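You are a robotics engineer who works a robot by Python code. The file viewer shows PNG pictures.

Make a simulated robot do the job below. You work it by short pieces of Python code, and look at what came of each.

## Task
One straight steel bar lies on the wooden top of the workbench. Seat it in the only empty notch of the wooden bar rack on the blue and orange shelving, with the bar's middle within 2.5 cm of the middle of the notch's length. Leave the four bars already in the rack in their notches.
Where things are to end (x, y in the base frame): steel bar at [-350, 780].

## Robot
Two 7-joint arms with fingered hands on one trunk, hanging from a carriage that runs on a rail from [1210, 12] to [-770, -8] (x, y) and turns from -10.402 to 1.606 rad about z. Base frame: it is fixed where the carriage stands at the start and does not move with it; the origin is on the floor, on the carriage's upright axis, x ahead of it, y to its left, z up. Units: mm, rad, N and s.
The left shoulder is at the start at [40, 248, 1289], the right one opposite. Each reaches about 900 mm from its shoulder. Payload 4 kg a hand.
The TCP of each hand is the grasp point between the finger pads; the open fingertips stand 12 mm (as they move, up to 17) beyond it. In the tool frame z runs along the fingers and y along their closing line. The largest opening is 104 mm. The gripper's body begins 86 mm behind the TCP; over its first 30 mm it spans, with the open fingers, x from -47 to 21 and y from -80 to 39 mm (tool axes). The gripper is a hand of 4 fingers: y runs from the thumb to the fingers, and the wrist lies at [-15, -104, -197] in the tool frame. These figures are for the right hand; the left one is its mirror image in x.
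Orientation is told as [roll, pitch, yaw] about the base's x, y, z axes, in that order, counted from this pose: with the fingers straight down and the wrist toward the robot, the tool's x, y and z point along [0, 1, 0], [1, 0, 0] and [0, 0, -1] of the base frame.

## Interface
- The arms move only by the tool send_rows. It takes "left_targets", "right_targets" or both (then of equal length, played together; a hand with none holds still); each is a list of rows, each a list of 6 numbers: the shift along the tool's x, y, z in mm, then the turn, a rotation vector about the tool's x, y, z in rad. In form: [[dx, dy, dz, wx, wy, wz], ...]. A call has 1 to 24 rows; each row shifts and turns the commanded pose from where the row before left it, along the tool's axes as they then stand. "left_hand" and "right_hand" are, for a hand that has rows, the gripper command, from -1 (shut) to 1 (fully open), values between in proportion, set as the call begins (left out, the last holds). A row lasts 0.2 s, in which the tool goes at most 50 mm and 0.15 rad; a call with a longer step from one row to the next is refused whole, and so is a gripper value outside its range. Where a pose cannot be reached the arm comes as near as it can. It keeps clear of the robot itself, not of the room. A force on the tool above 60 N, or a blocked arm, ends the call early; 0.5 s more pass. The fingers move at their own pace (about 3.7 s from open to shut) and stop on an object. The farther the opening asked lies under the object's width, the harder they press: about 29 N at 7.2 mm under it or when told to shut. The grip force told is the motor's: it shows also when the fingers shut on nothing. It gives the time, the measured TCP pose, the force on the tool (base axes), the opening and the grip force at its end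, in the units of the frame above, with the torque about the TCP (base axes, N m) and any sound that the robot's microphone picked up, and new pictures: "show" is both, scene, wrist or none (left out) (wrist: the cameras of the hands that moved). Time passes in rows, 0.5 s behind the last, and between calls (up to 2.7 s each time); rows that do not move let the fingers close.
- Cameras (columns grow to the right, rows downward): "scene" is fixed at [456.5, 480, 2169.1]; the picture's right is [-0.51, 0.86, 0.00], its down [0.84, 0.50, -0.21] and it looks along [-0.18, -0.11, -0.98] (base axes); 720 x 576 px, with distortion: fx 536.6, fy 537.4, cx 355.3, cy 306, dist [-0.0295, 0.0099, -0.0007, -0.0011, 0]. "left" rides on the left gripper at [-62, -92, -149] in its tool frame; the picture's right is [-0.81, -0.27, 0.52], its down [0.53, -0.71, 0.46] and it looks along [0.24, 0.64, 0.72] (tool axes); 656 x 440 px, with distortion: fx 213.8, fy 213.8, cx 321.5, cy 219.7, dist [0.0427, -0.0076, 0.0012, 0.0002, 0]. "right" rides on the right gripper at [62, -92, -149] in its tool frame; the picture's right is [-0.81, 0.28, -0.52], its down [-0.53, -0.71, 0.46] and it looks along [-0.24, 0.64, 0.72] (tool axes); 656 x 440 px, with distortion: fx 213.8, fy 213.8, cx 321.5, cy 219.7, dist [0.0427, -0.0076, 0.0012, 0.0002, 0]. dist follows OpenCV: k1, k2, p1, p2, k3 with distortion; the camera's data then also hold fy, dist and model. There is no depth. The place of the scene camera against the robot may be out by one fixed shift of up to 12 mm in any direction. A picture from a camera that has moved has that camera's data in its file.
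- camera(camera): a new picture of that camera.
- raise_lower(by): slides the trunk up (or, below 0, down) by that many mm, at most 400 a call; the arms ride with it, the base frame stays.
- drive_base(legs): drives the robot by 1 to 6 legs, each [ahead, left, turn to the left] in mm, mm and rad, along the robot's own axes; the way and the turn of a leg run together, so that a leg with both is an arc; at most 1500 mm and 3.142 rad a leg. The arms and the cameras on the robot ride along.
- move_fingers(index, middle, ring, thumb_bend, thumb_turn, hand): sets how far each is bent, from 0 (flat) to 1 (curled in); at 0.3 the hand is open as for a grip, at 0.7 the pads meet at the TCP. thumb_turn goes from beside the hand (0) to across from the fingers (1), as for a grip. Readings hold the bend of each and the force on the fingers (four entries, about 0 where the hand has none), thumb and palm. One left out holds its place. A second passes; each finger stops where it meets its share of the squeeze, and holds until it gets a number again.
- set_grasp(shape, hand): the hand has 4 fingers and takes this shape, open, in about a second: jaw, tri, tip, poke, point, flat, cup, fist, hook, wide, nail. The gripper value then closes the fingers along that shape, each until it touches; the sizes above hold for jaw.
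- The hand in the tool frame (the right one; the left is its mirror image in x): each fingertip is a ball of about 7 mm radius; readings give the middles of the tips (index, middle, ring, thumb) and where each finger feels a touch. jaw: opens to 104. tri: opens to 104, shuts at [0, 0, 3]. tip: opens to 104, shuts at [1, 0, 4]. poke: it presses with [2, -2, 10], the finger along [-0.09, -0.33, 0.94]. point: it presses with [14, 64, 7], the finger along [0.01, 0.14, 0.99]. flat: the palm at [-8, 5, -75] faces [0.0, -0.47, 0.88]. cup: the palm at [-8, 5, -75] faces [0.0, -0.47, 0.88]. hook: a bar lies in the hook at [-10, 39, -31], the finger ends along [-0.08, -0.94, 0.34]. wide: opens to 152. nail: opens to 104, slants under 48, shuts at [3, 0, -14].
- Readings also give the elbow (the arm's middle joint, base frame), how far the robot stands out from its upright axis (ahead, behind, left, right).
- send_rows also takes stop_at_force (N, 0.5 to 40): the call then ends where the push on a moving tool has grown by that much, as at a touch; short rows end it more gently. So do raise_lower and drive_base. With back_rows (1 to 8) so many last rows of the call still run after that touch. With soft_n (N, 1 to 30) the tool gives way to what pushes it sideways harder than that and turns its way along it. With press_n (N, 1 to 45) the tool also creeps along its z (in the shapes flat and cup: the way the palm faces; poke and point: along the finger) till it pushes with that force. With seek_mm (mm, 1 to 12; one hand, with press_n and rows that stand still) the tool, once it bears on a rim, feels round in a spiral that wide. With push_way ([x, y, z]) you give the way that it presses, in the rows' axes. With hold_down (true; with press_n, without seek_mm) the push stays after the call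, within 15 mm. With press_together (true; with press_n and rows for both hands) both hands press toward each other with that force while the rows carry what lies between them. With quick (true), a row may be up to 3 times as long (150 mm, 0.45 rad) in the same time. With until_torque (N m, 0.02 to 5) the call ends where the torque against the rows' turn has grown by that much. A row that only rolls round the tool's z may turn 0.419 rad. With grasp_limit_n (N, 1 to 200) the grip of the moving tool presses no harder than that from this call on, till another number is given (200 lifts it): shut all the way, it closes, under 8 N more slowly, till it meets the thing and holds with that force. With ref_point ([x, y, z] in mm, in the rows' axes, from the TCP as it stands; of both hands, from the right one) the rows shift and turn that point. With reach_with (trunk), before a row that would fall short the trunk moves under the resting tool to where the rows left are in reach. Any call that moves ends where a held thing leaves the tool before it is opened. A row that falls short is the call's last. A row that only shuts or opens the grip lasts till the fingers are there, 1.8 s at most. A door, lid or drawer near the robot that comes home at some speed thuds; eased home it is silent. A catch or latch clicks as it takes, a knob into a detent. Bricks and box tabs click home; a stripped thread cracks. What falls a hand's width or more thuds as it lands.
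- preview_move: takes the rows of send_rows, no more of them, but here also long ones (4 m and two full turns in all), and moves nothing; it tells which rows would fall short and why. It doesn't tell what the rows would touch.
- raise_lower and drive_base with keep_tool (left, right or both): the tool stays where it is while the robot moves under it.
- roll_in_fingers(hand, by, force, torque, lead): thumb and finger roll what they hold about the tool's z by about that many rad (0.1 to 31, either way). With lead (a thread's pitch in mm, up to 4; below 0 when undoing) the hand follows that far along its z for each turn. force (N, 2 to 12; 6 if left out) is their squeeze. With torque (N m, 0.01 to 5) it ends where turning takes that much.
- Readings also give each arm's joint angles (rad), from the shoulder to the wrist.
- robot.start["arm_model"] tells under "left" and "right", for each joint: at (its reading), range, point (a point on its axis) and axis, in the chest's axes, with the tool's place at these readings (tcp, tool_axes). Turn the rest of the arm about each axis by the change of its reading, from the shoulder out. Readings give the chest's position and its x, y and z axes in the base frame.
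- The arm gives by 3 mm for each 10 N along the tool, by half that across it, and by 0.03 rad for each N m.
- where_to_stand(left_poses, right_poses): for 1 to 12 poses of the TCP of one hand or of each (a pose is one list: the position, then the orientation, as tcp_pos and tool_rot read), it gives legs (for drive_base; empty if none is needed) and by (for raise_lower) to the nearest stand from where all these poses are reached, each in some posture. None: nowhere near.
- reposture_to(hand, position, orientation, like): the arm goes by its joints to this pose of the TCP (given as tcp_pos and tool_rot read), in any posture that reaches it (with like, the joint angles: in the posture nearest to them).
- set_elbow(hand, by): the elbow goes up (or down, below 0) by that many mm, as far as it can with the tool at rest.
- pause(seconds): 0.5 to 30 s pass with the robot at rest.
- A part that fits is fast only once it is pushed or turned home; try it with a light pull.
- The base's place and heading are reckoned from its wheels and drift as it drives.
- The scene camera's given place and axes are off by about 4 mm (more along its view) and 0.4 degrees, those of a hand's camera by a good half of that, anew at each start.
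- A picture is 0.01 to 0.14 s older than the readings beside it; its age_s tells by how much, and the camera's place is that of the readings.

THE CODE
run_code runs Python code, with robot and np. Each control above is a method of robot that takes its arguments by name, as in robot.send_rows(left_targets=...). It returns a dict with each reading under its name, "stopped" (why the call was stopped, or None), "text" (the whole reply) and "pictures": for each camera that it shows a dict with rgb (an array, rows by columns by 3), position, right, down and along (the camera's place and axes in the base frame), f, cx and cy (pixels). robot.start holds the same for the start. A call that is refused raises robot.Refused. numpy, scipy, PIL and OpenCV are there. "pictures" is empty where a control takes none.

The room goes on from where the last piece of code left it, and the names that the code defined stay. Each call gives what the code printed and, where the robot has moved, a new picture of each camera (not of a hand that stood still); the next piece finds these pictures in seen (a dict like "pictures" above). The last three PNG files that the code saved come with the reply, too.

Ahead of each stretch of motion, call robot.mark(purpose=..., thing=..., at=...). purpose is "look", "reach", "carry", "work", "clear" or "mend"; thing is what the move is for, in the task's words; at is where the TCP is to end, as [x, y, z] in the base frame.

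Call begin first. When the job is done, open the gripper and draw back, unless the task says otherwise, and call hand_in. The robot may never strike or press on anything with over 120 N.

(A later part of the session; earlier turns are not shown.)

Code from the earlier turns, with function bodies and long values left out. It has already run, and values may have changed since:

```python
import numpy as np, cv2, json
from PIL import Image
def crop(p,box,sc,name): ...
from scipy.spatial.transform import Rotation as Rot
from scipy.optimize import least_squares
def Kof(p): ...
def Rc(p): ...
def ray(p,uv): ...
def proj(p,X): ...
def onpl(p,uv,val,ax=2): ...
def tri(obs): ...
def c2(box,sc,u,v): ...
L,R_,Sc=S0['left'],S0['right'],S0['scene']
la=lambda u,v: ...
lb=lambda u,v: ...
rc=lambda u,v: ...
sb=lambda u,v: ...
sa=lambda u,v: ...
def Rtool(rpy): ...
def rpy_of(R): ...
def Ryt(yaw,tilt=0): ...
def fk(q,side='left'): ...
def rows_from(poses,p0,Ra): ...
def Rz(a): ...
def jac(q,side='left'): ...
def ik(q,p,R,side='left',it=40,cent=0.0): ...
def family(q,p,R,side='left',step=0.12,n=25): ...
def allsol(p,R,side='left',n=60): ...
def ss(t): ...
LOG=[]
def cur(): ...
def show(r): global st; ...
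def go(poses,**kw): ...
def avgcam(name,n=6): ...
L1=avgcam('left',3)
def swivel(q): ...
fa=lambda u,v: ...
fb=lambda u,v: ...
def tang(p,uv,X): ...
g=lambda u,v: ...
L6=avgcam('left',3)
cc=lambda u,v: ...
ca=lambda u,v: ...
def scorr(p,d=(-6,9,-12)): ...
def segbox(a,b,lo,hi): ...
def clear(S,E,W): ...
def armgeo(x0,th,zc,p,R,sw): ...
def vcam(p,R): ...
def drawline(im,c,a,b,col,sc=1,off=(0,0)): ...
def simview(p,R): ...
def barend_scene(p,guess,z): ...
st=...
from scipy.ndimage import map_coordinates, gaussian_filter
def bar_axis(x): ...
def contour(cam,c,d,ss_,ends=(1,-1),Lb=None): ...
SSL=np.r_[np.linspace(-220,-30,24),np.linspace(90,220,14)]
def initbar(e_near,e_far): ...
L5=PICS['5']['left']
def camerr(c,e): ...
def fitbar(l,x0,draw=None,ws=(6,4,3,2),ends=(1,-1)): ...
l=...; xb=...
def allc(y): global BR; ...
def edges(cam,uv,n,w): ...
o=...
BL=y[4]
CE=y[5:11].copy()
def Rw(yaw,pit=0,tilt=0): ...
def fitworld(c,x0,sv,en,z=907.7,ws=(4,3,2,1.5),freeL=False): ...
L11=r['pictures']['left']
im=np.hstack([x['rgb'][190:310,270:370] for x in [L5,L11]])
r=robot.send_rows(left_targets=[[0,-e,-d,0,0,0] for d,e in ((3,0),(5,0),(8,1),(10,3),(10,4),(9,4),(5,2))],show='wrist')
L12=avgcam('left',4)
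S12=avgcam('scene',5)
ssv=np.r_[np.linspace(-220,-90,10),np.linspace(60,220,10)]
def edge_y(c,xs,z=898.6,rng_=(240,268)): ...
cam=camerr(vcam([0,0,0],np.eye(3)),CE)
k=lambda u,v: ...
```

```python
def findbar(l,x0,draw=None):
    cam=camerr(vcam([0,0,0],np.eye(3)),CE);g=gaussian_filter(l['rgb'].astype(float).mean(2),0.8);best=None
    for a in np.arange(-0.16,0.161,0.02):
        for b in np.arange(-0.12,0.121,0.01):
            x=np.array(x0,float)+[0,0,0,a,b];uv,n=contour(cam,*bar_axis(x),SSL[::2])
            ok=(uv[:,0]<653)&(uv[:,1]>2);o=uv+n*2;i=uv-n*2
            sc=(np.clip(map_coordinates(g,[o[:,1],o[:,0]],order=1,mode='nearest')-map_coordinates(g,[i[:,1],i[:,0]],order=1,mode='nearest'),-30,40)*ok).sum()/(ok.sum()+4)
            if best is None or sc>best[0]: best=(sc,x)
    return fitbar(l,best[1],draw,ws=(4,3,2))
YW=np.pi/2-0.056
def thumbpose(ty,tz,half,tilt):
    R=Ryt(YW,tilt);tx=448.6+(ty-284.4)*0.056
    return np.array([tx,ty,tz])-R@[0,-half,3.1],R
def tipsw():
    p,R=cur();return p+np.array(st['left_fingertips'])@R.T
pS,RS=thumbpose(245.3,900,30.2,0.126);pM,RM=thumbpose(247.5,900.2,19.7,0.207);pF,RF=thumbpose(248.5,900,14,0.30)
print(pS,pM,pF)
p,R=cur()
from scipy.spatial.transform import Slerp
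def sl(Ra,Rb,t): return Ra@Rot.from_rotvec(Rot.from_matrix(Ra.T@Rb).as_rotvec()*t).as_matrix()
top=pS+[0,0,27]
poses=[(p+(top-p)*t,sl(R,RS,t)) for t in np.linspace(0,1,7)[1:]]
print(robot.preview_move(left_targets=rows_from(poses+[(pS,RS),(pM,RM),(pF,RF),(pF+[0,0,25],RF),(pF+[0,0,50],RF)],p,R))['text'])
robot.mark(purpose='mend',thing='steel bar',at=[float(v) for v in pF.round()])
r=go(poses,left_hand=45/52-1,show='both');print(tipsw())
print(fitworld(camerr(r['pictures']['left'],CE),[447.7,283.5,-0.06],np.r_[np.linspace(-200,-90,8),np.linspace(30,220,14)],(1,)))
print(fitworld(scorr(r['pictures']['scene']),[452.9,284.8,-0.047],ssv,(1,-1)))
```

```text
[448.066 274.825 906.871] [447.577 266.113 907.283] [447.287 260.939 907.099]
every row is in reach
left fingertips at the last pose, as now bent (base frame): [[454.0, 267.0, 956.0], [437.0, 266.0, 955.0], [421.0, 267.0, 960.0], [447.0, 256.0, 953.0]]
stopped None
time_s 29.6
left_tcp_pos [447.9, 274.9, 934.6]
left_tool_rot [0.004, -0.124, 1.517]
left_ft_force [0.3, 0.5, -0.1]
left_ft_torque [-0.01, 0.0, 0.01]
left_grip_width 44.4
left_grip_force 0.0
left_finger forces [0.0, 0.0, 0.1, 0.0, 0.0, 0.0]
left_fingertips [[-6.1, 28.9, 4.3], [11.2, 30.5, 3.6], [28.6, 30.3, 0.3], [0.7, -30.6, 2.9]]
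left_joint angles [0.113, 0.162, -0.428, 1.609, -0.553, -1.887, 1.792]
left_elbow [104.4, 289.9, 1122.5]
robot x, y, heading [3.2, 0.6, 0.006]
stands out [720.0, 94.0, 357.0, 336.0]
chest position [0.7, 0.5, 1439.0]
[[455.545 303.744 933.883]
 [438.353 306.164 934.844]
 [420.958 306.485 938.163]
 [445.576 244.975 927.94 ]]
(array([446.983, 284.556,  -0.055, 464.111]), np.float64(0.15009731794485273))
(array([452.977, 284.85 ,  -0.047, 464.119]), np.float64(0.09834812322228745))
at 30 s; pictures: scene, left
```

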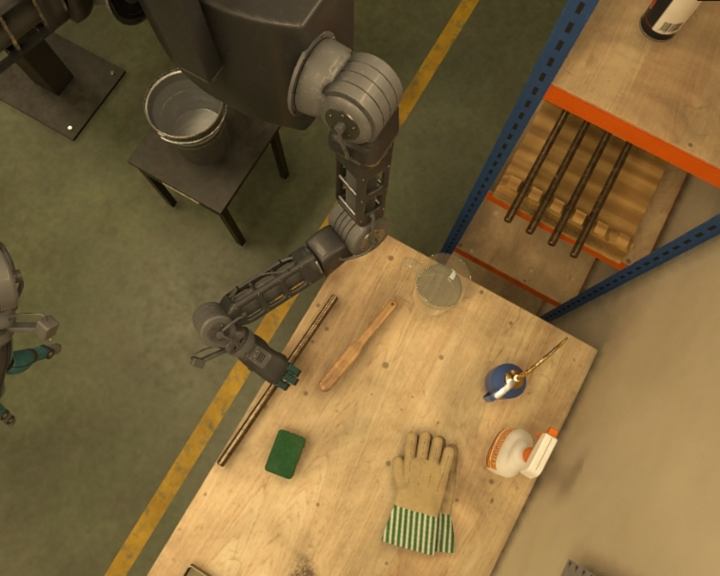

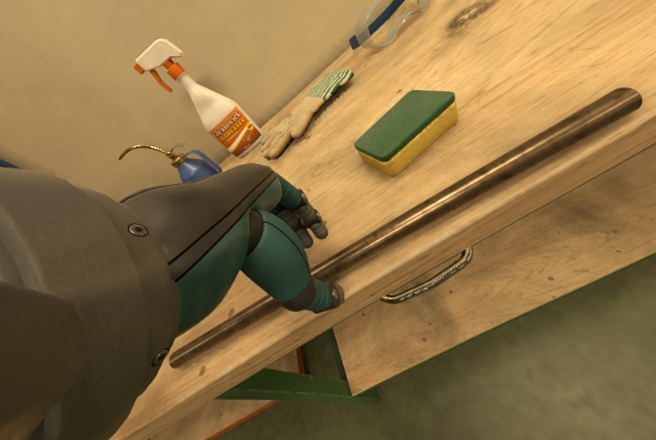

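```python
p,R=cur()
r=go([(p+[0,0.3,-d],R) for d in (8,16,21,24,25.5,26.7,27.7,28.5)],stop_at_force=2.5,show='both');print(tipsw(),r.get('left_touch'))
L13=r['pictures']['left'];crop(L13,(250,180,410,340),6,'a.png')
print(fitworld(scorr(r['pictures']['scene']),[452.9,284.8,-0.047],ssv,(1,-1)))
```

```text
stopped stopped in row 8 (left hand): the force on the tool changed by as much as was asked; the commanded pose now lies on the row's line, as far along as the tool got
time_s 32.2
left_tcp_pos [448.1, 274.6, 908.5]
left_tool_rot [0.004, -0.125, 1.52]
left_ft_force [-1.2, -0.1, 1.9]
left_ft_torque [0.07, 0.02, 0.05]
left_grip_width 44.8
left_grip_force 0.0
left_finger forces [0.0, 2.2, 0.0, 0.0, 0.0, 0.1]
left_fingertips [[-6.1, 28.9, 4.3], [11.3, 28.5, 3.5], [28.6, 30.3, 0.3], [0.7, -30.6, 2.9]]
left_joint angles [0.112, 0.147, -0.426, 1.527, -0.557, -1.822, 1.833]
left_elbow [103.9, 283.3, 1122.1]
robot x, y, heading [3.2, 0.6, 0.006]
stands out [720.0, 94.0, 353.0, 336.0]
chest position [0.7, 0.6, 1439.0]
[[455.658 303.467 907.812]
 [438.258 303.846 908.625]
 [421.064 306.1   912.093]
 [445.866 244.675 901.81 ]] [None, [8.0, 27.4, 12.7], None, None]
(array([452.945, 284.874,  -0.047, 464.12 ]), np.float64(0.09830573751248438))
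at 32 s; pictures: scene, left, a.png
```

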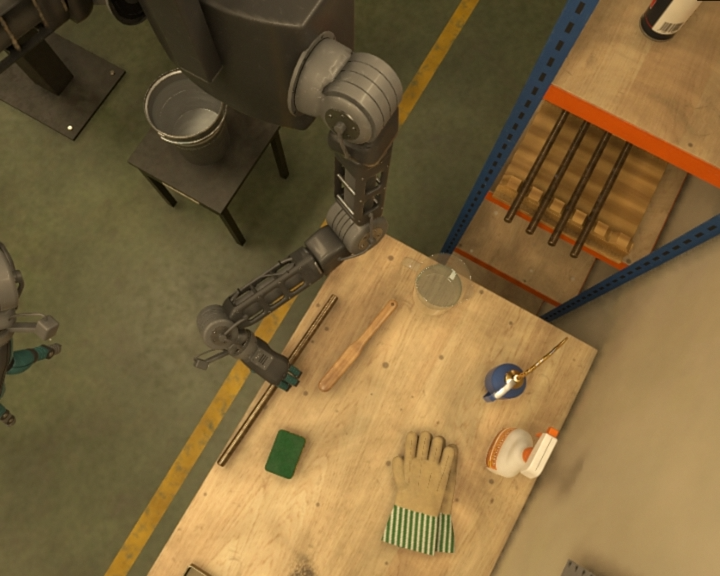

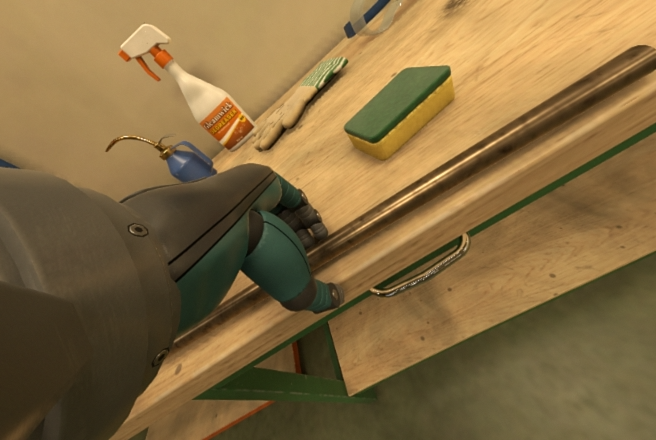

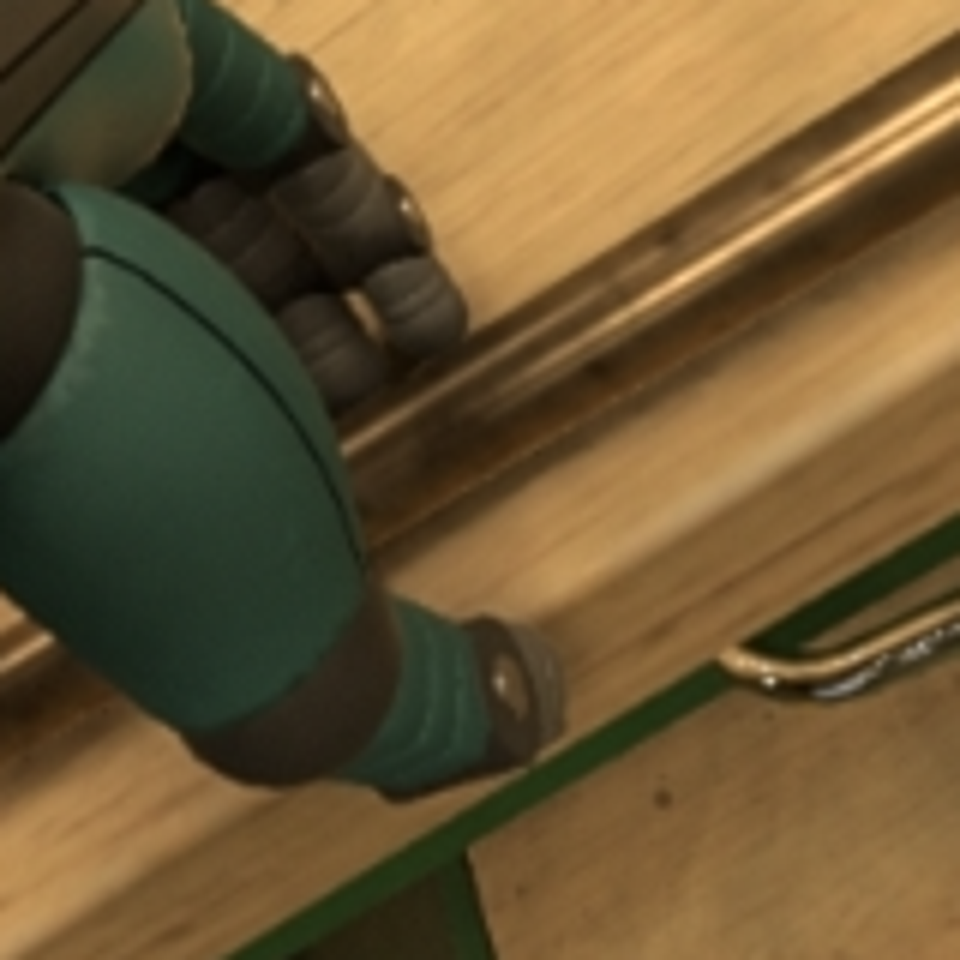

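```python
p,R=cur();YW=st['left_tool_rot'][2]-0.003
pM,RM=thumbpose(247.8,901.4,19.7,0.243);print(pM)
poses=[(p+(pM-p)*np.array([t,t,min(1,2.5*t)]),sl(R,RM,t*0.8+0.2*t*t)) for t in (.25,.5,.75,1)]
r=go(poses,left_hand=24/52-1,show='both');print(tipsw(),r.get('left_touch'))
L14=r['pictures']['left'];crop(L14,(250,180,410,340),6,'a.png')
print(fitworld(scorr(r['pictures']['scene']),[452.2,270.5,-0.047],ssv,(1,-1)))
```

```text
[447.538 266.149 909.149]
stopped stopped in row 3 (left hand): the held thing left the tool; the commanded pose is now the measured one
time_s 33.5
left_tcp_pos [448.4, 262.7, 909.6]
left_tool_rot [-0.006, -0.186, 1.505]
left_ft_force [-1.0, -3.2, 2.5]
left_ft_torque [-0.04, 0.03, 0.0]
left_grip_width 20.5
left_grip_force 23.4
left_finger forces [9.6, 4.5, 0.9, 0.0, 20.7, 0.0]
left_fingertips [[-6.4, 13.9, 3.4], [10.7, 16.0, 3.7], [26.9, 17.1, -0.5], [-0.6, -12.0, 0.7]]
left_joint angles [0.12, 0.129, -0.475, 1.499, -0.621, -1.84, 1.862]
left_elbow [107.3, 275.8, 1121.5]
robot x, y, heading [3.2, 0.6, 0.006]
stands out [720.0, 94.0, 346.0, 337.0]
chest position [1.1, 0.2, 1440.2]
[[455.745 276.529 908.867]
 [438.825 279.787 908.86 ]
 [422.656 281.175 913.095]
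 [448.236 251.021 906.696]] [[-5.8, 11.2, 1.2], [11.2, 11.1, 2.0], [26.2, 10.3, -0.9], [-0.3, -8.5, 2.1]]
(array([452.076, 268.435,  -0.056, 464.118]), np.float64(0.08919574714964501))
at 34 s; pictures: scene, left, a.png
```

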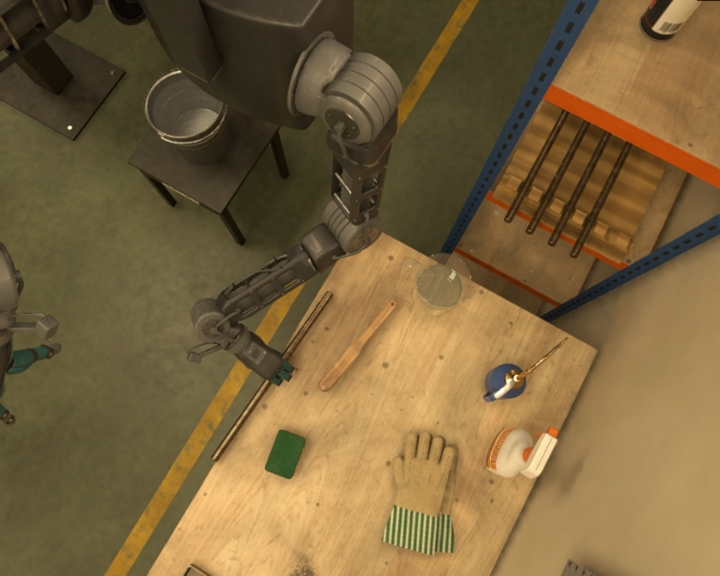

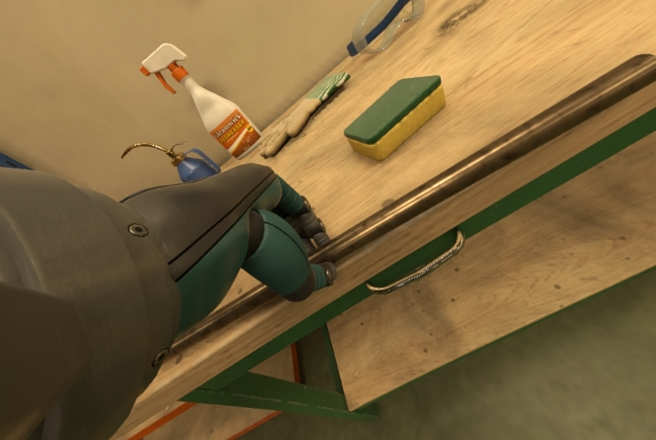

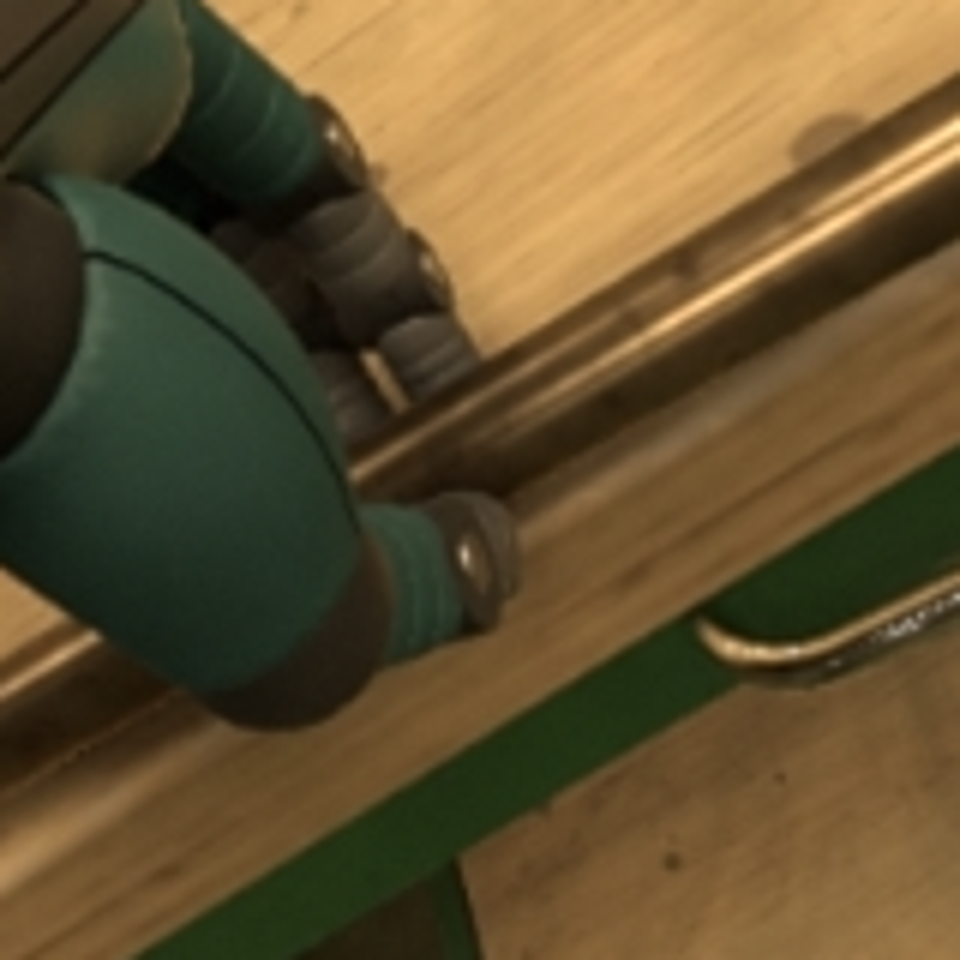

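```python
p,R=cur();YW=np.pi/2-0.062
ft=np.array([0,15.5,3.7]);f0=p+R@ft
poses=[]
for dy,t in ((1.5,.2),(3,.22),(4.3,.26),(5.2,.30)):
    Rn=Ryt(YW,t);poses.append((f0+[-0.06*dy-0.1*dy,-dy,0.3]-Rn@ft,Rn))
r=go(poses,show='both');print(tipsw(),r.get('left_touch'),r['left_bend'])
L15=r['pictures']['left'];crop(L15,(250,180,410,340),6,'a.png')
print(fitworld(scorr(r['pictures']['scene']),[452,265,-0.056],ssv,(1,-1)))
```

```text
stopped stopped in row 4 (left hand): the held thing left the tool; the commanded pose is now the measured one
time_s 35.0
left_tcp_pos [448.3, 259.6, 908.4]
left_tool_rot [0.004, -0.306, 1.507]
left_ft_force [0.3, -0.1, 0.3]
left_ft_torque [0.01, 0.0, -0.01]
left_grip_width 24.0
left_grip_force 0.0
left_finger forces [0.1, 0.0, 0.0, 0.0, 0.1, 0.0]
left_fingertips [[-5.4, 19.6, 3.6], [11.2, 19.5, 4.3], [27.5, 19.8, 0.0], [0.3, -20.5, 3.0]]
left_joint angles [0.154, 0.103, -0.534, 1.408, -0.714, -1.88, 1.902]
left_elbow [117.0, 265.4, 1122.3]
robot x, y, heading [3.2, 0.6, 0.006]
stands out [720.0, 94.0, 338.0, 336.0]
chest position [1.1, 0.7, 1440.1]
[[454.936 278.997 910.851]
 [438.373 280.151 910.217]
 [422.058 280.162 914.47 ]
 [446.8   241.013 899.365]] None [0.61, 0.61, 0.61, 0.61, 1.0]
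(array([451.815, 262.409,  -0.056, 464.118]), np.float64(0.10653531730981335))
at 35 s; pictures: scene, left, a.png
```

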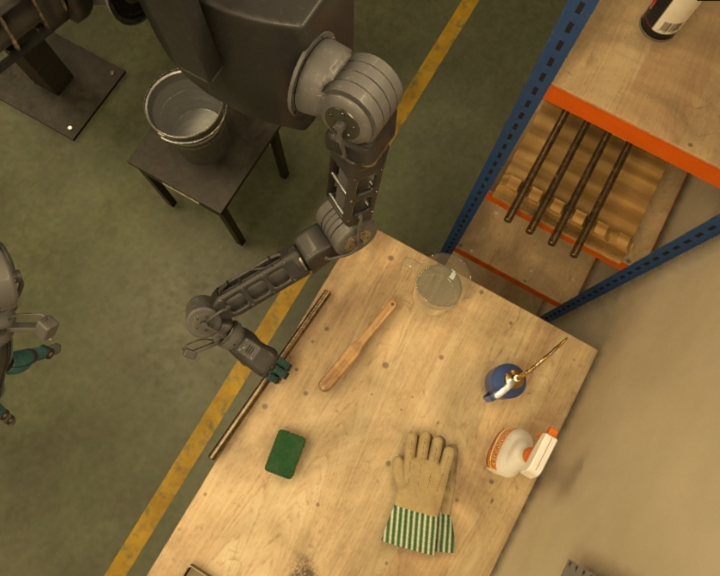

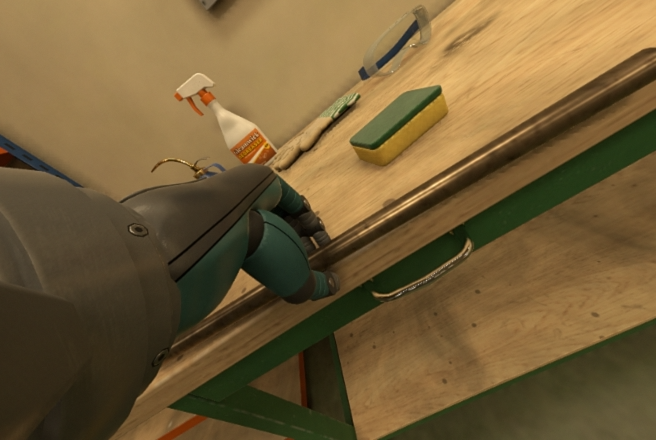

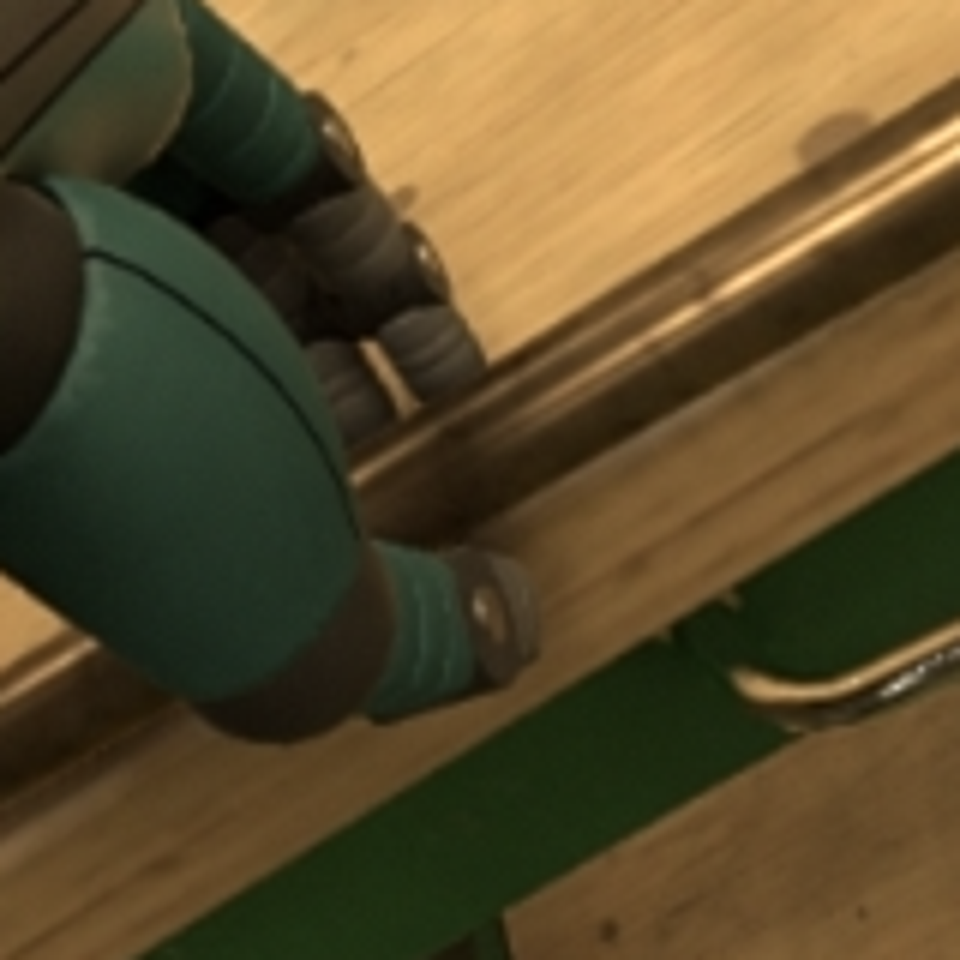

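```python
p,R=cur()
r=go([(p+[-0.7,1.4,-0.2],Ryt(st['left_tool_rot'][2],0.335))])
r=robot.send_rows(left_targets=[[0]*6]*5,left_hand=-1,show='both');show(r);print(tipsw(),r.get('left_touch'),r['left_bend'])
L16=r['pictures']['left']
print(fitbar(L16,[0,2,1.5,-0.005,0],ws=(5,3,2),ends=(-1,)))
print(fitworld(scorr(r['pictures']['scene']),[452,262,-0.056],ssv,(1,-1)))
im=np.hstack([x['rgb'][190:310,270:370] for x in [L5,L11,L16]]);crop(im,(0,0,im.shape[1],im.shape[0]),5,'b.png')
```

```text
stopped None
time_s 37.0
left_tcp_pos [446.3, 260.5, 908.5]
left_tool_rot [-0.004, -0.336, 1.511]
left_ft_force [0.2, 0.7, -0.7]
left_ft_torque [-0.02, 0.02, 0.0]
left_grip_width 24.6
left_grip_force 0.1
left_finger forces [0.0, 0.0, 0.1, 0.0, 0.1, 0.1]
left_fingertips [[-5.4, 19.6, 3.6], [11.2, 19.5, 4.3], [27.2, 20.7, 0.0], [-0.1, -19.9, 3.7]]
left_joint angles [0.155, 0.101, -0.548, 1.393, -0.738, -1.887, 1.918]
left_elbow [120.6, 266.0, 1123.7]
robot x, y, heading [3.2, 0.6, 0.006]
stands out [720.0, 94.0, 338.0, 336.0]
chest position [1.0, 0.7, 1440.2]
stopped None
time_s 38.7
left_tcp_pos [444.1, 259.3, 907.0]
left_tool_rot [-0.003, -0.336, 1.506]
left_ft_force [-0.3, -1.7, 0.4]
left_ft_torque [0.0, 0.0, -0.09]
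left_grip_width 11.1
left_grip_force 29.1
left_finger forces [15.1, 6.6, 3.5, 0.0, 27.1, 0.0]
left_fingertips [[-6.3, 10.6, 2.9], [10.7, 12.5, 2.9], [26.8, 13.5, 0.5], [0.1, -13.8, 1.9]]
left_joint angles [0.155, 0.101, -0.55, 1.393, -0.738, -1.883, 1.918]
left_elbow [120.6, 266.0, 1123.7]
robot x, y, heading [3.2, 0.6, 0.006]
stands out [719.0, 94.0, 337.0, 336.0]
chest position [0.9, 0.4, 1440.2]
[[451.105 269.826 907.775]
 [434.258 272.733 908.353]
 [418.196 273.945 910.903]
 [443.203 246.93  900.656]] [[-6.4, 7.6, 3.8], [9.3, 8.0, 1.6], [27.4, 8.0, -2.6], [-0.4, -8.9, 2.3]] [0.68, 0.67, 0.66, 0.64, 1.0]
(array([-17.211,  -8.642, -17.458,  -0.09 ,  -0.124]), 59, 0.18)
(array([451.374, 261.55 ,  -0.05 , 464.117]), np.float64(0.09990373705238338))
at 39 s; pictures: scene, left, b.png
```

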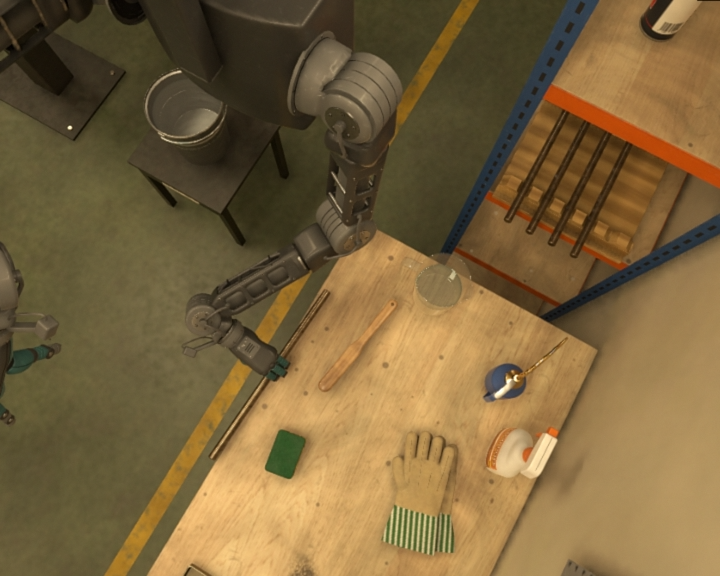

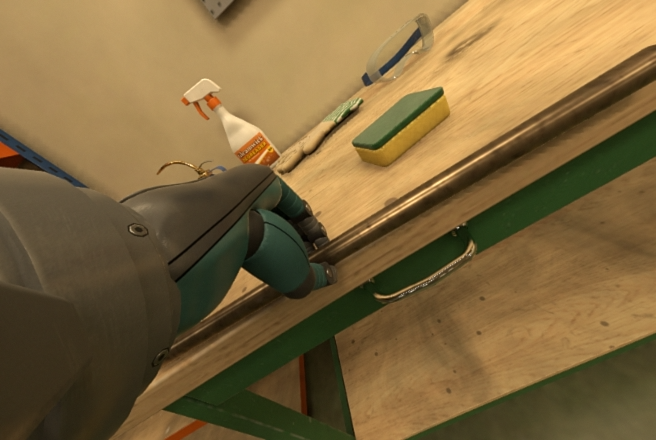

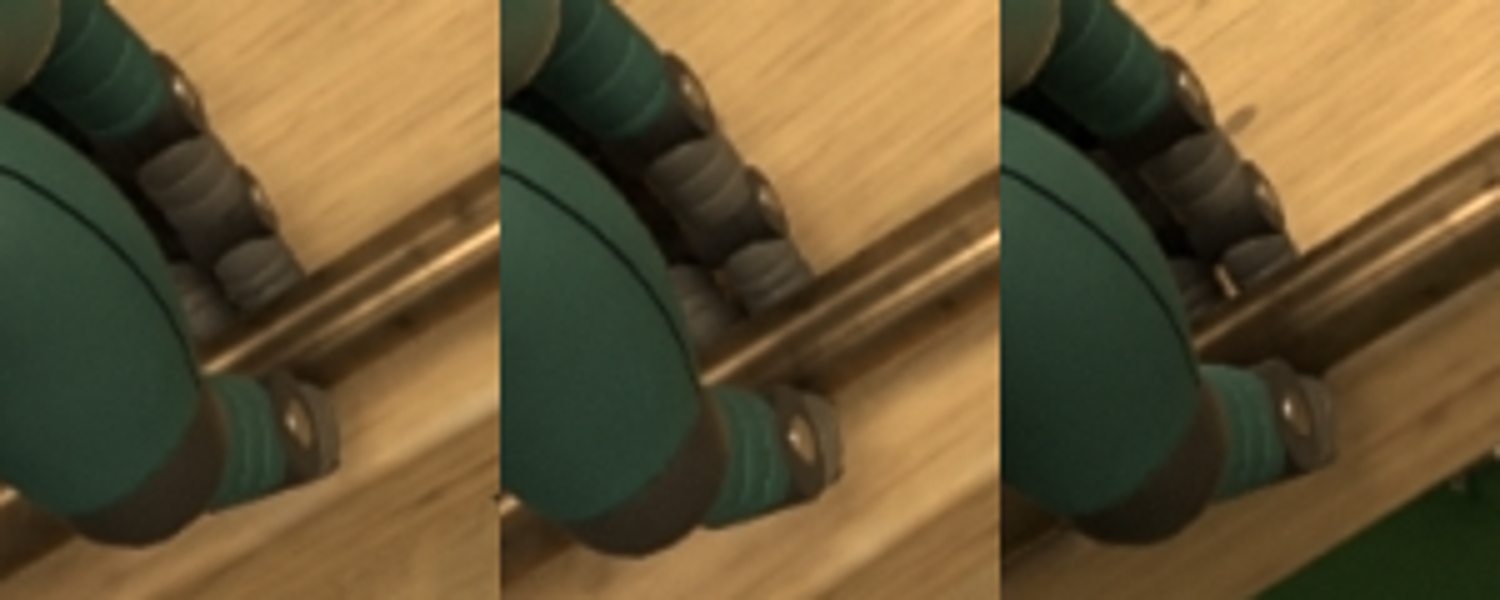

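```python
def fkw(r):
    C=np.array(r['chest axes']).T;p,R,P,_=fk(r['left_joint angles']);return np.array(r['chest position'])+C@p
for x in LOG[3:]: print(x['time_s'],x['left_tcp_pos'],fkw(x).round(1))
robot.mark(purpose='carry',thing='steel bar',at=[-350,780,1010])
p,R=cur()
r=go([(p+[0,dy,dz],R) for dy,dz in ((0,2.5),(0,6),(1,10),(4,15),(10,20),(16,25),(21,29),(23,31))],show='both');print(r.get('left_touch'),r['left_bend'])
L17=r['pictures']['left']
xb,*o=findbar(L17,[1,1,1.5,-0.04,0],'a.png');print(xb,o)
```

```text
9.9 [454.8, 279.5, 912.1] [455.3 280.2 912.6]
11.8 [454.7, 276.1, 910.5] [454.4 276.7 911.5]
14.0 [453.6, 274.3, 941.8] [453.8 275.3 940.8]
15.2 [453.9, 274.0, 942.3] [454.9 275.6 941.9]
19.3 [454.2, 283.4, 913.7] [454.7 284.3 912.5]
21.0 [451.3, 282.1, 910.6] [450.6 282.8 910.2]
21.9 [451.1, 282.6, 910.6] [451.3 283.5 911. ]
24.6 [446.4, 288.0, 911.6] [447.2 287.4 910.8]
26.3 [446.2, 287.6, 911.8] [446.6 288.5 911.4]
27.9 [444.1, 274.9, 953.8] [446.  275.3 954.3]
29.6 [447.9, 274.9, 934.6] [448.9 274.  934.7]
32.2 [448.1, 274.6, 908.5] [449.4 275.  907.8]
33.5 [448.4, 262.7, 909.6] [448.4 263.3 909.5]
35.0 [448.3, 259.6, 908.4] [448.  260.5 908.5]
37.0 [446.3, 260.5, 908.5] [446.3 261.1 908.3]
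38.7 [444.1, 259.3, 907.0] [446.9 259.6 907.9]
stopped None
time_s 40.6
left_tcp_pos [444.2, 283.8, 939.8]
left_tool_rot [-0.003, -0.337, 1.508]
left_ft_force [-0.2, 0.3, -10.5]
left_ft_torque [0.03, 0.06, 0.01]
left_grip_width 10.4
left_grip_force 29.0
left_finger forces [14.8, 5.9, 2.5, 0.0, 26.4, 0.0]
left_fingertips [[-6.3, 10.6, 2.9], [9.6, 11.4, 3.5], [27.8, 10.9, -1.3], [-0.9, -14.0, 3.2]]
left_joint angles [0.133, 0.159, -0.517, 1.527, -0.731, -1.929, 1.833]
left_elbow [109.0, 285.0, 1121.9]
robot x, y, heading [3.2, 0.6, 0.006]
stands out [719.0, 94.0, 356.0, 336.0]
chest position [0.7, 0.4, 1440.2]
[[-6.3, 6.7, 2.0], [9.7, 6.8, 0.9], [26.8, 7.1, -2.6], [-1.5, -10.0, 2.7]] [0.68, 0.68, 0.68, 0.64, 1.0]
[64.15  12.057 19.068  0.061  0.15 ] [64, 0.124]
at 41 s; pictures: scene, left, a.png
```

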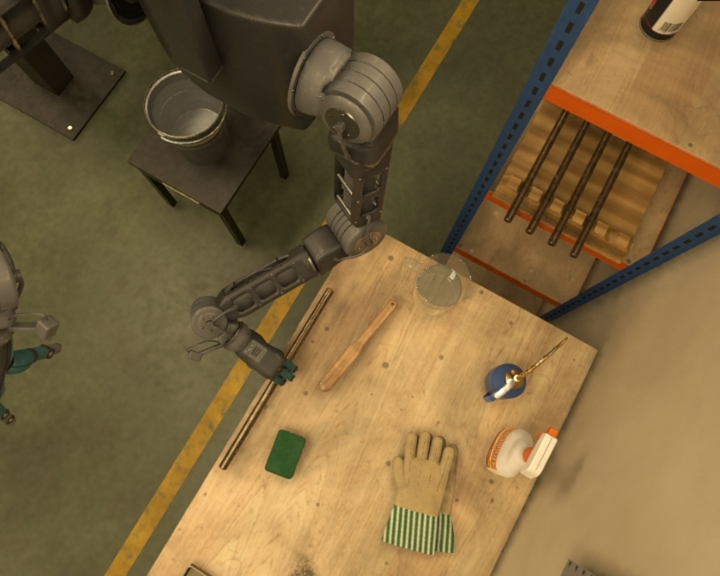

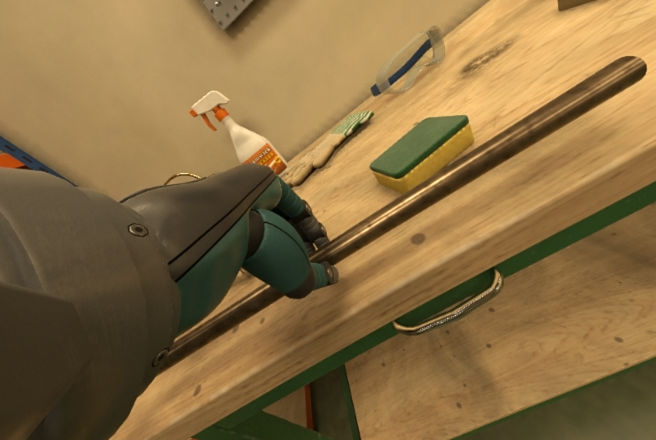

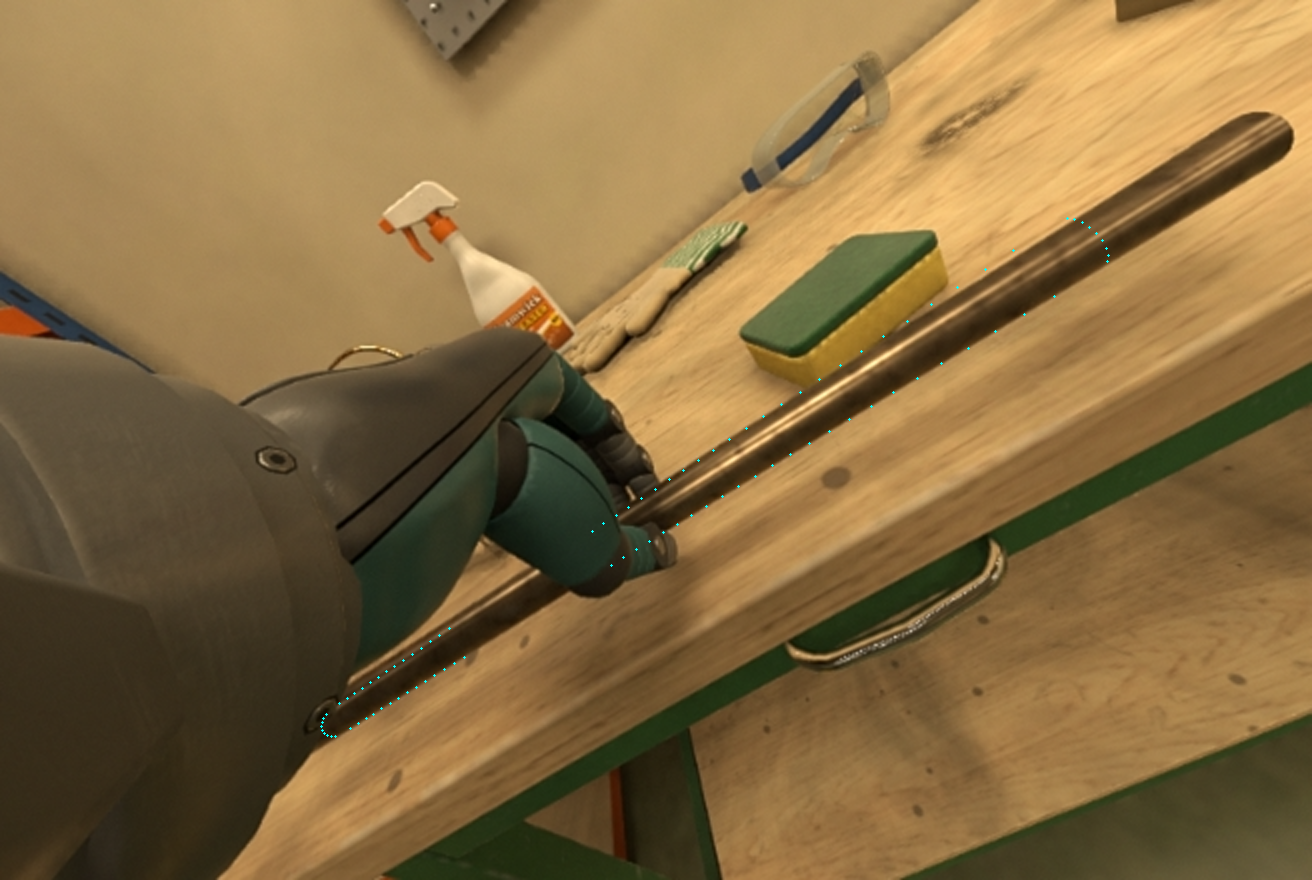

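```python
def fitbar(l,x0,draw=None,ws=(4,3,2),ends=(-1,),prior=(0,1.5,1.5),sig=(1.5,.7,1.)):
    cam=camerr(vcam([0,0,0],np.eye(3)),CE);cam['rgb']=l['rgb'];x=np.array(x0,float);SS=SSL[SSL<195]
    for w in ws:
        uv,n=contour(cam,*bar_axis(x),SS,ends);E,ok=edges(cam,uv,n,w)
        def f(y):
            u,_=contour(cam,*bar_axis(y),SS,ends);return np.r_[(((u-E)*n).sum(1))[ok],np.repeat((y[:3]-prior)/sig/4,16)]
        o=least_squares(f,x,loss='soft_l1',f_scale=0.4,x_scale=[1,1,1,.01,.01]);x=o.x
    if draw:
        im=cv2.resize(l['rgb'],None,fx=2,fy=2,interpolation=cv2.INTER_CUBIC)
        for u in contour(cam,*bar_axis(x),SSL)[0]: cv2.circle(im,(int(u[0]*2+1),int(u[1]*2+1)),1,(0,255,255),-1)
        Image.fromarray(im).save(draw)
    return x,int(ok.sum()),round(float(np.median(abs(o.fun[:-48]))),3)
def init1(e):
    cam=camerr(vcam([0,0,0],np.eye(3)),CE)
    def f(y):
        c,d=bar_axis([0,1.5,1.5,*y]);return proj(cam,c-d*BL/2)[0]-e
    return np.r_[0,1.5,1.5,least_squares(f,[0,0]).x]
xb,*o=fitbar(L17,init1((630,69)));print(xb,o)
for k in range(2):
    r=robot.pause(seconds=1.0);st=r;l=robot.camera(camera='left')['pictures']['left']
    print(r['time_s'],r['left_finger forces'],r['left_touch'],r['left_ft_force'],r['left_ft_torque'])
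    xb,*o=findbar(l,[*xb[:3],-0.04,0],'a.png');print(xb,o)
```

```text
[ 0.351  2.35  -1.028 -0.044 -0.033] [78, 0.1]
41.6 [15.0, 5.6, 2.6, 0.0, 26.4, 0.1] [[-6.1, 7.1, 1.6], [9.9, 7.0, 1.8], [26.1, 7.6, -2.1], [0.4, -10.1, 2.3]] [0.0, 0.4, -10.0] [0.03, 0.03, -0.03]
[ 0.519  2.513 -0.687 -0.03  -0.023] [76, 0.114]
42.6 [14.8, 5.6, 2.6, 0.0, 26.6, 0.0] [[-5.6, 7.3, 2.4], [10.7, 7.6, 1.7], [27.2, 7.3, -1.0], [-0.3, -9.5, 1.1]] [-0.1, 0.1, -9.3] [0.01, 0.05, 0.0]
[ 0.549  2.511 -0.678 -0.029 -0.024] [76, 0.125]
at 43 s; pictures: scene, a.png
```

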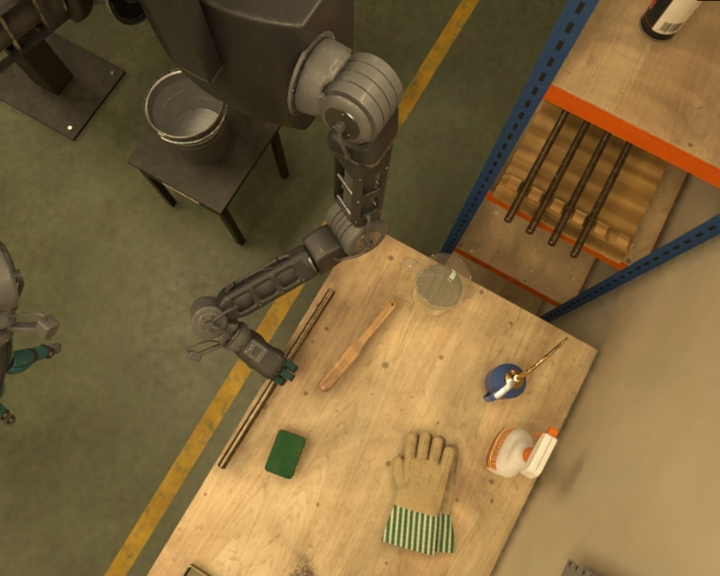

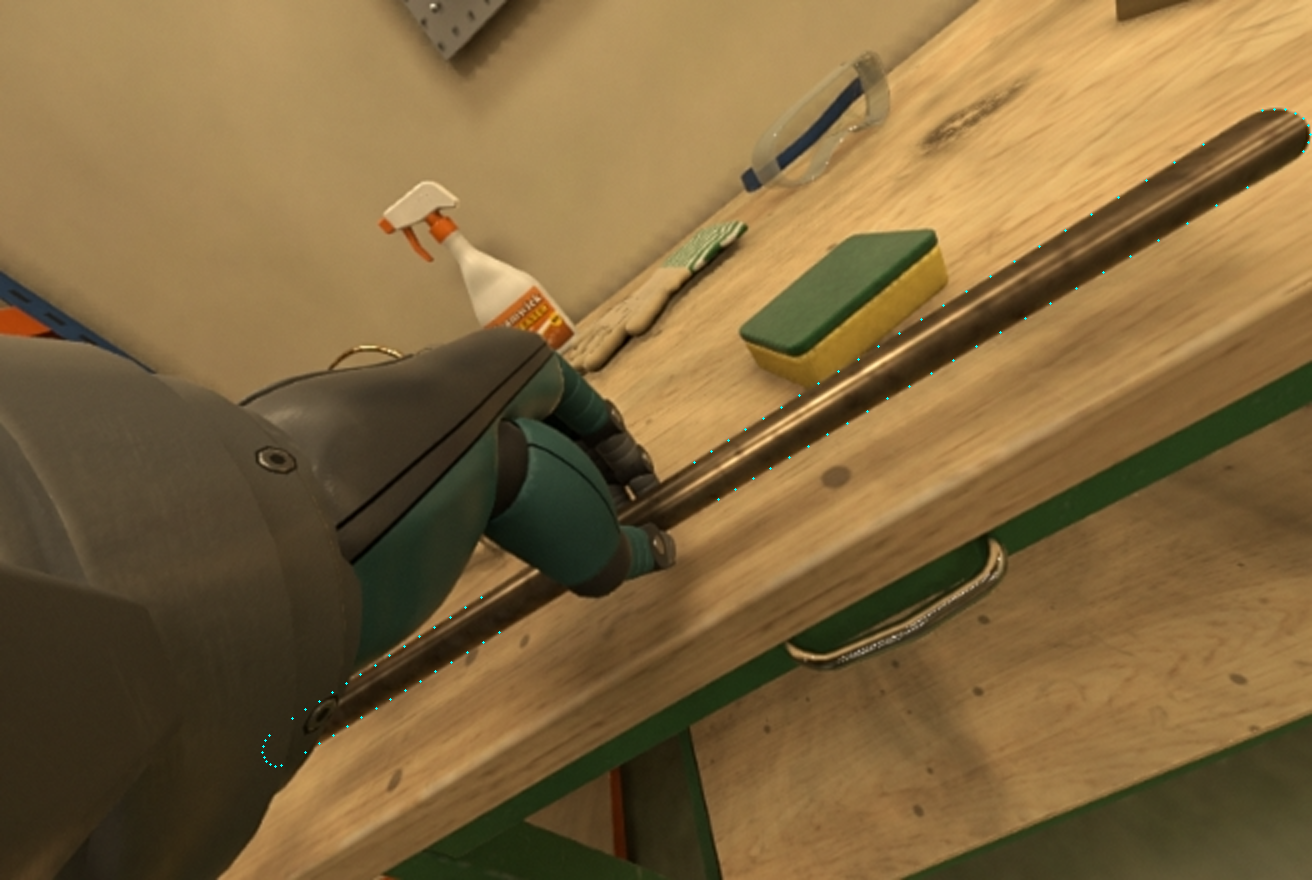

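```python
L6=dict(L6);L6['rgb']=l['rgb']
ims=[simview(p,Ryt(np.radians(y),t)) for p,y,t in [((-378,347,940),96,0.337),((-485,360,960),96,0.337),((-485,360,1000),96,0.2),((-490,400,1070),90,0.33)]]
Image.fromarray(np.vstack([np.hstack(ims[:2]),np.hstack(ims[2:])])).save('a.png')
print('lower beam from the hand camera',[onpl(camerr(l,CE),(2,154),x,0) for x in (-170,-185)])
```

```text
lower beam from the hand camera [array([-170.   ,  834.215, 1354.894]), array([-185.   ,  849.803, 1361.751])]
at 43 s; pictures: a.png
```

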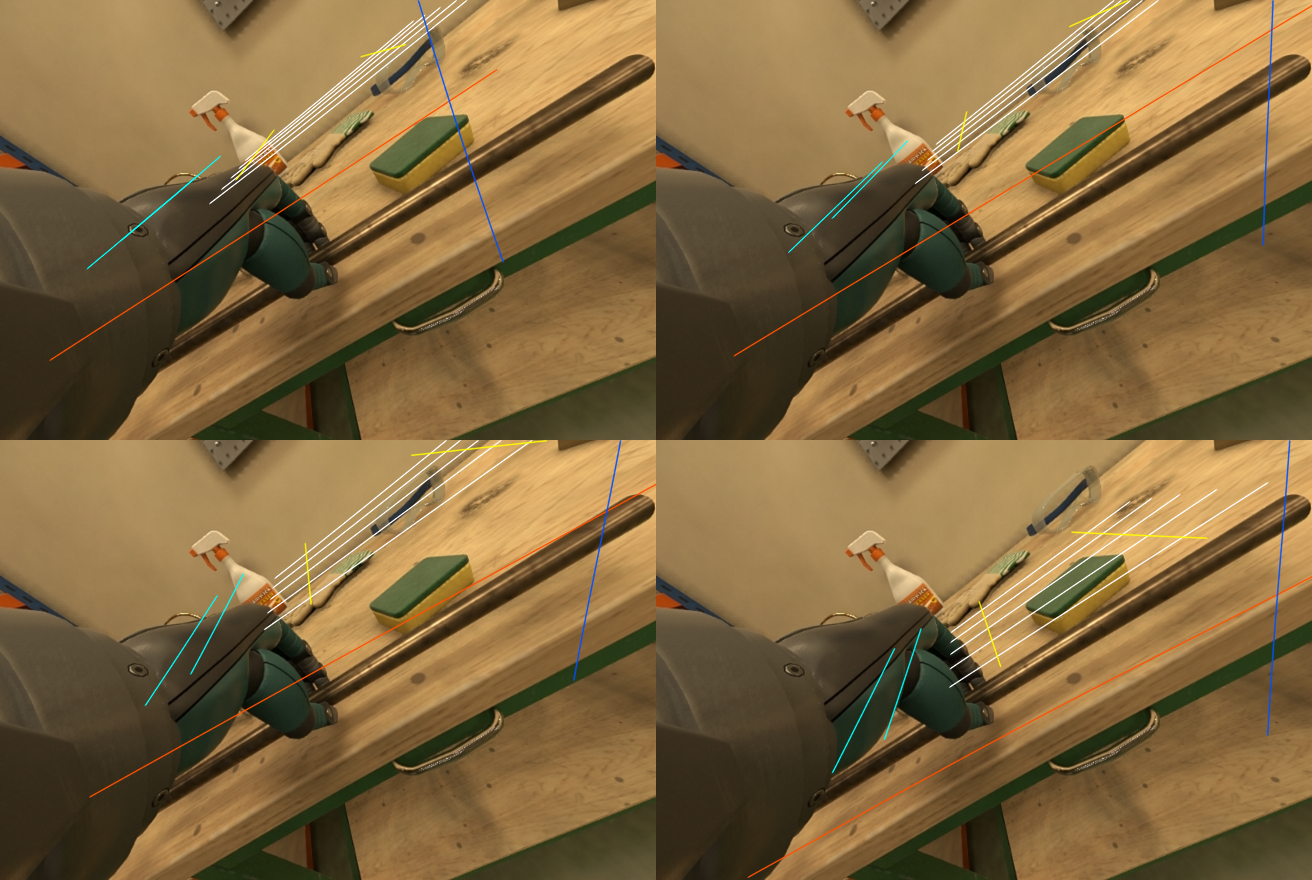

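```python
r=robot.drive_base(legs=[[-570,-5.8,0],[-192,14.4,0.17]]);show(r);print(r.get('left_touch'),r['chest axes'])
L18=avgcam('left',4);S18=avgcam('scene',4)
xb2,*o=findbar(L18,[*xb[:3],-0.04,0]);print(xb2,o)
crop(L18,(100,0,560,260),3,'a.png')
```

```text
stopped None
time_s 47.8
left_tcp_pos [-378.2, 349.2, 937.6]
left_tool_rot [-0.002, -0.338, 1.682]
left_ft_force [-1.1, 0.2, -9.6]
left_ft_torque [0.04, -0.02, -0.01]
left_grip_width 9.7
left_grip_force 29.1
left_finger forces [11.5, 5.4, 2.8, 0.0, 24.1, 0.0]
left_fingertips [[-5.4, 11.4, 3.5], [10.0, 11.7, 3.7], [27.7, 13.2, 0.2], [2.7, -11.4, 2.4]]
left_joint angles [0.131, 0.161, -0.518, 1.531, -0.731, -1.927, 1.833]
left_elbow [-710.3, 292.0, 1123.5]
robot x, y, heading [-766.7, -7.5, 0.173]
stands out [719.0, 94.0, 357.0, 336.0]
chest position [-766.8, -7.5, 1439.2]
[[-5.9, 7.8, 1.2], [11.4, 8.0, 0.3], [28.3, 10.5, -2.9], [3.0, -7.9, -1.1]] [[0.9847, 0.1742, -0.0005], [-0.1742, 0.9847, -0.0003], [0.0004, 0.0003, 1.0]]
[-0.757  3.817 -0.467  0.126 -0.05 ] [33, 0.189]
at 48 s; pictures: scene, right, left, a.png
```

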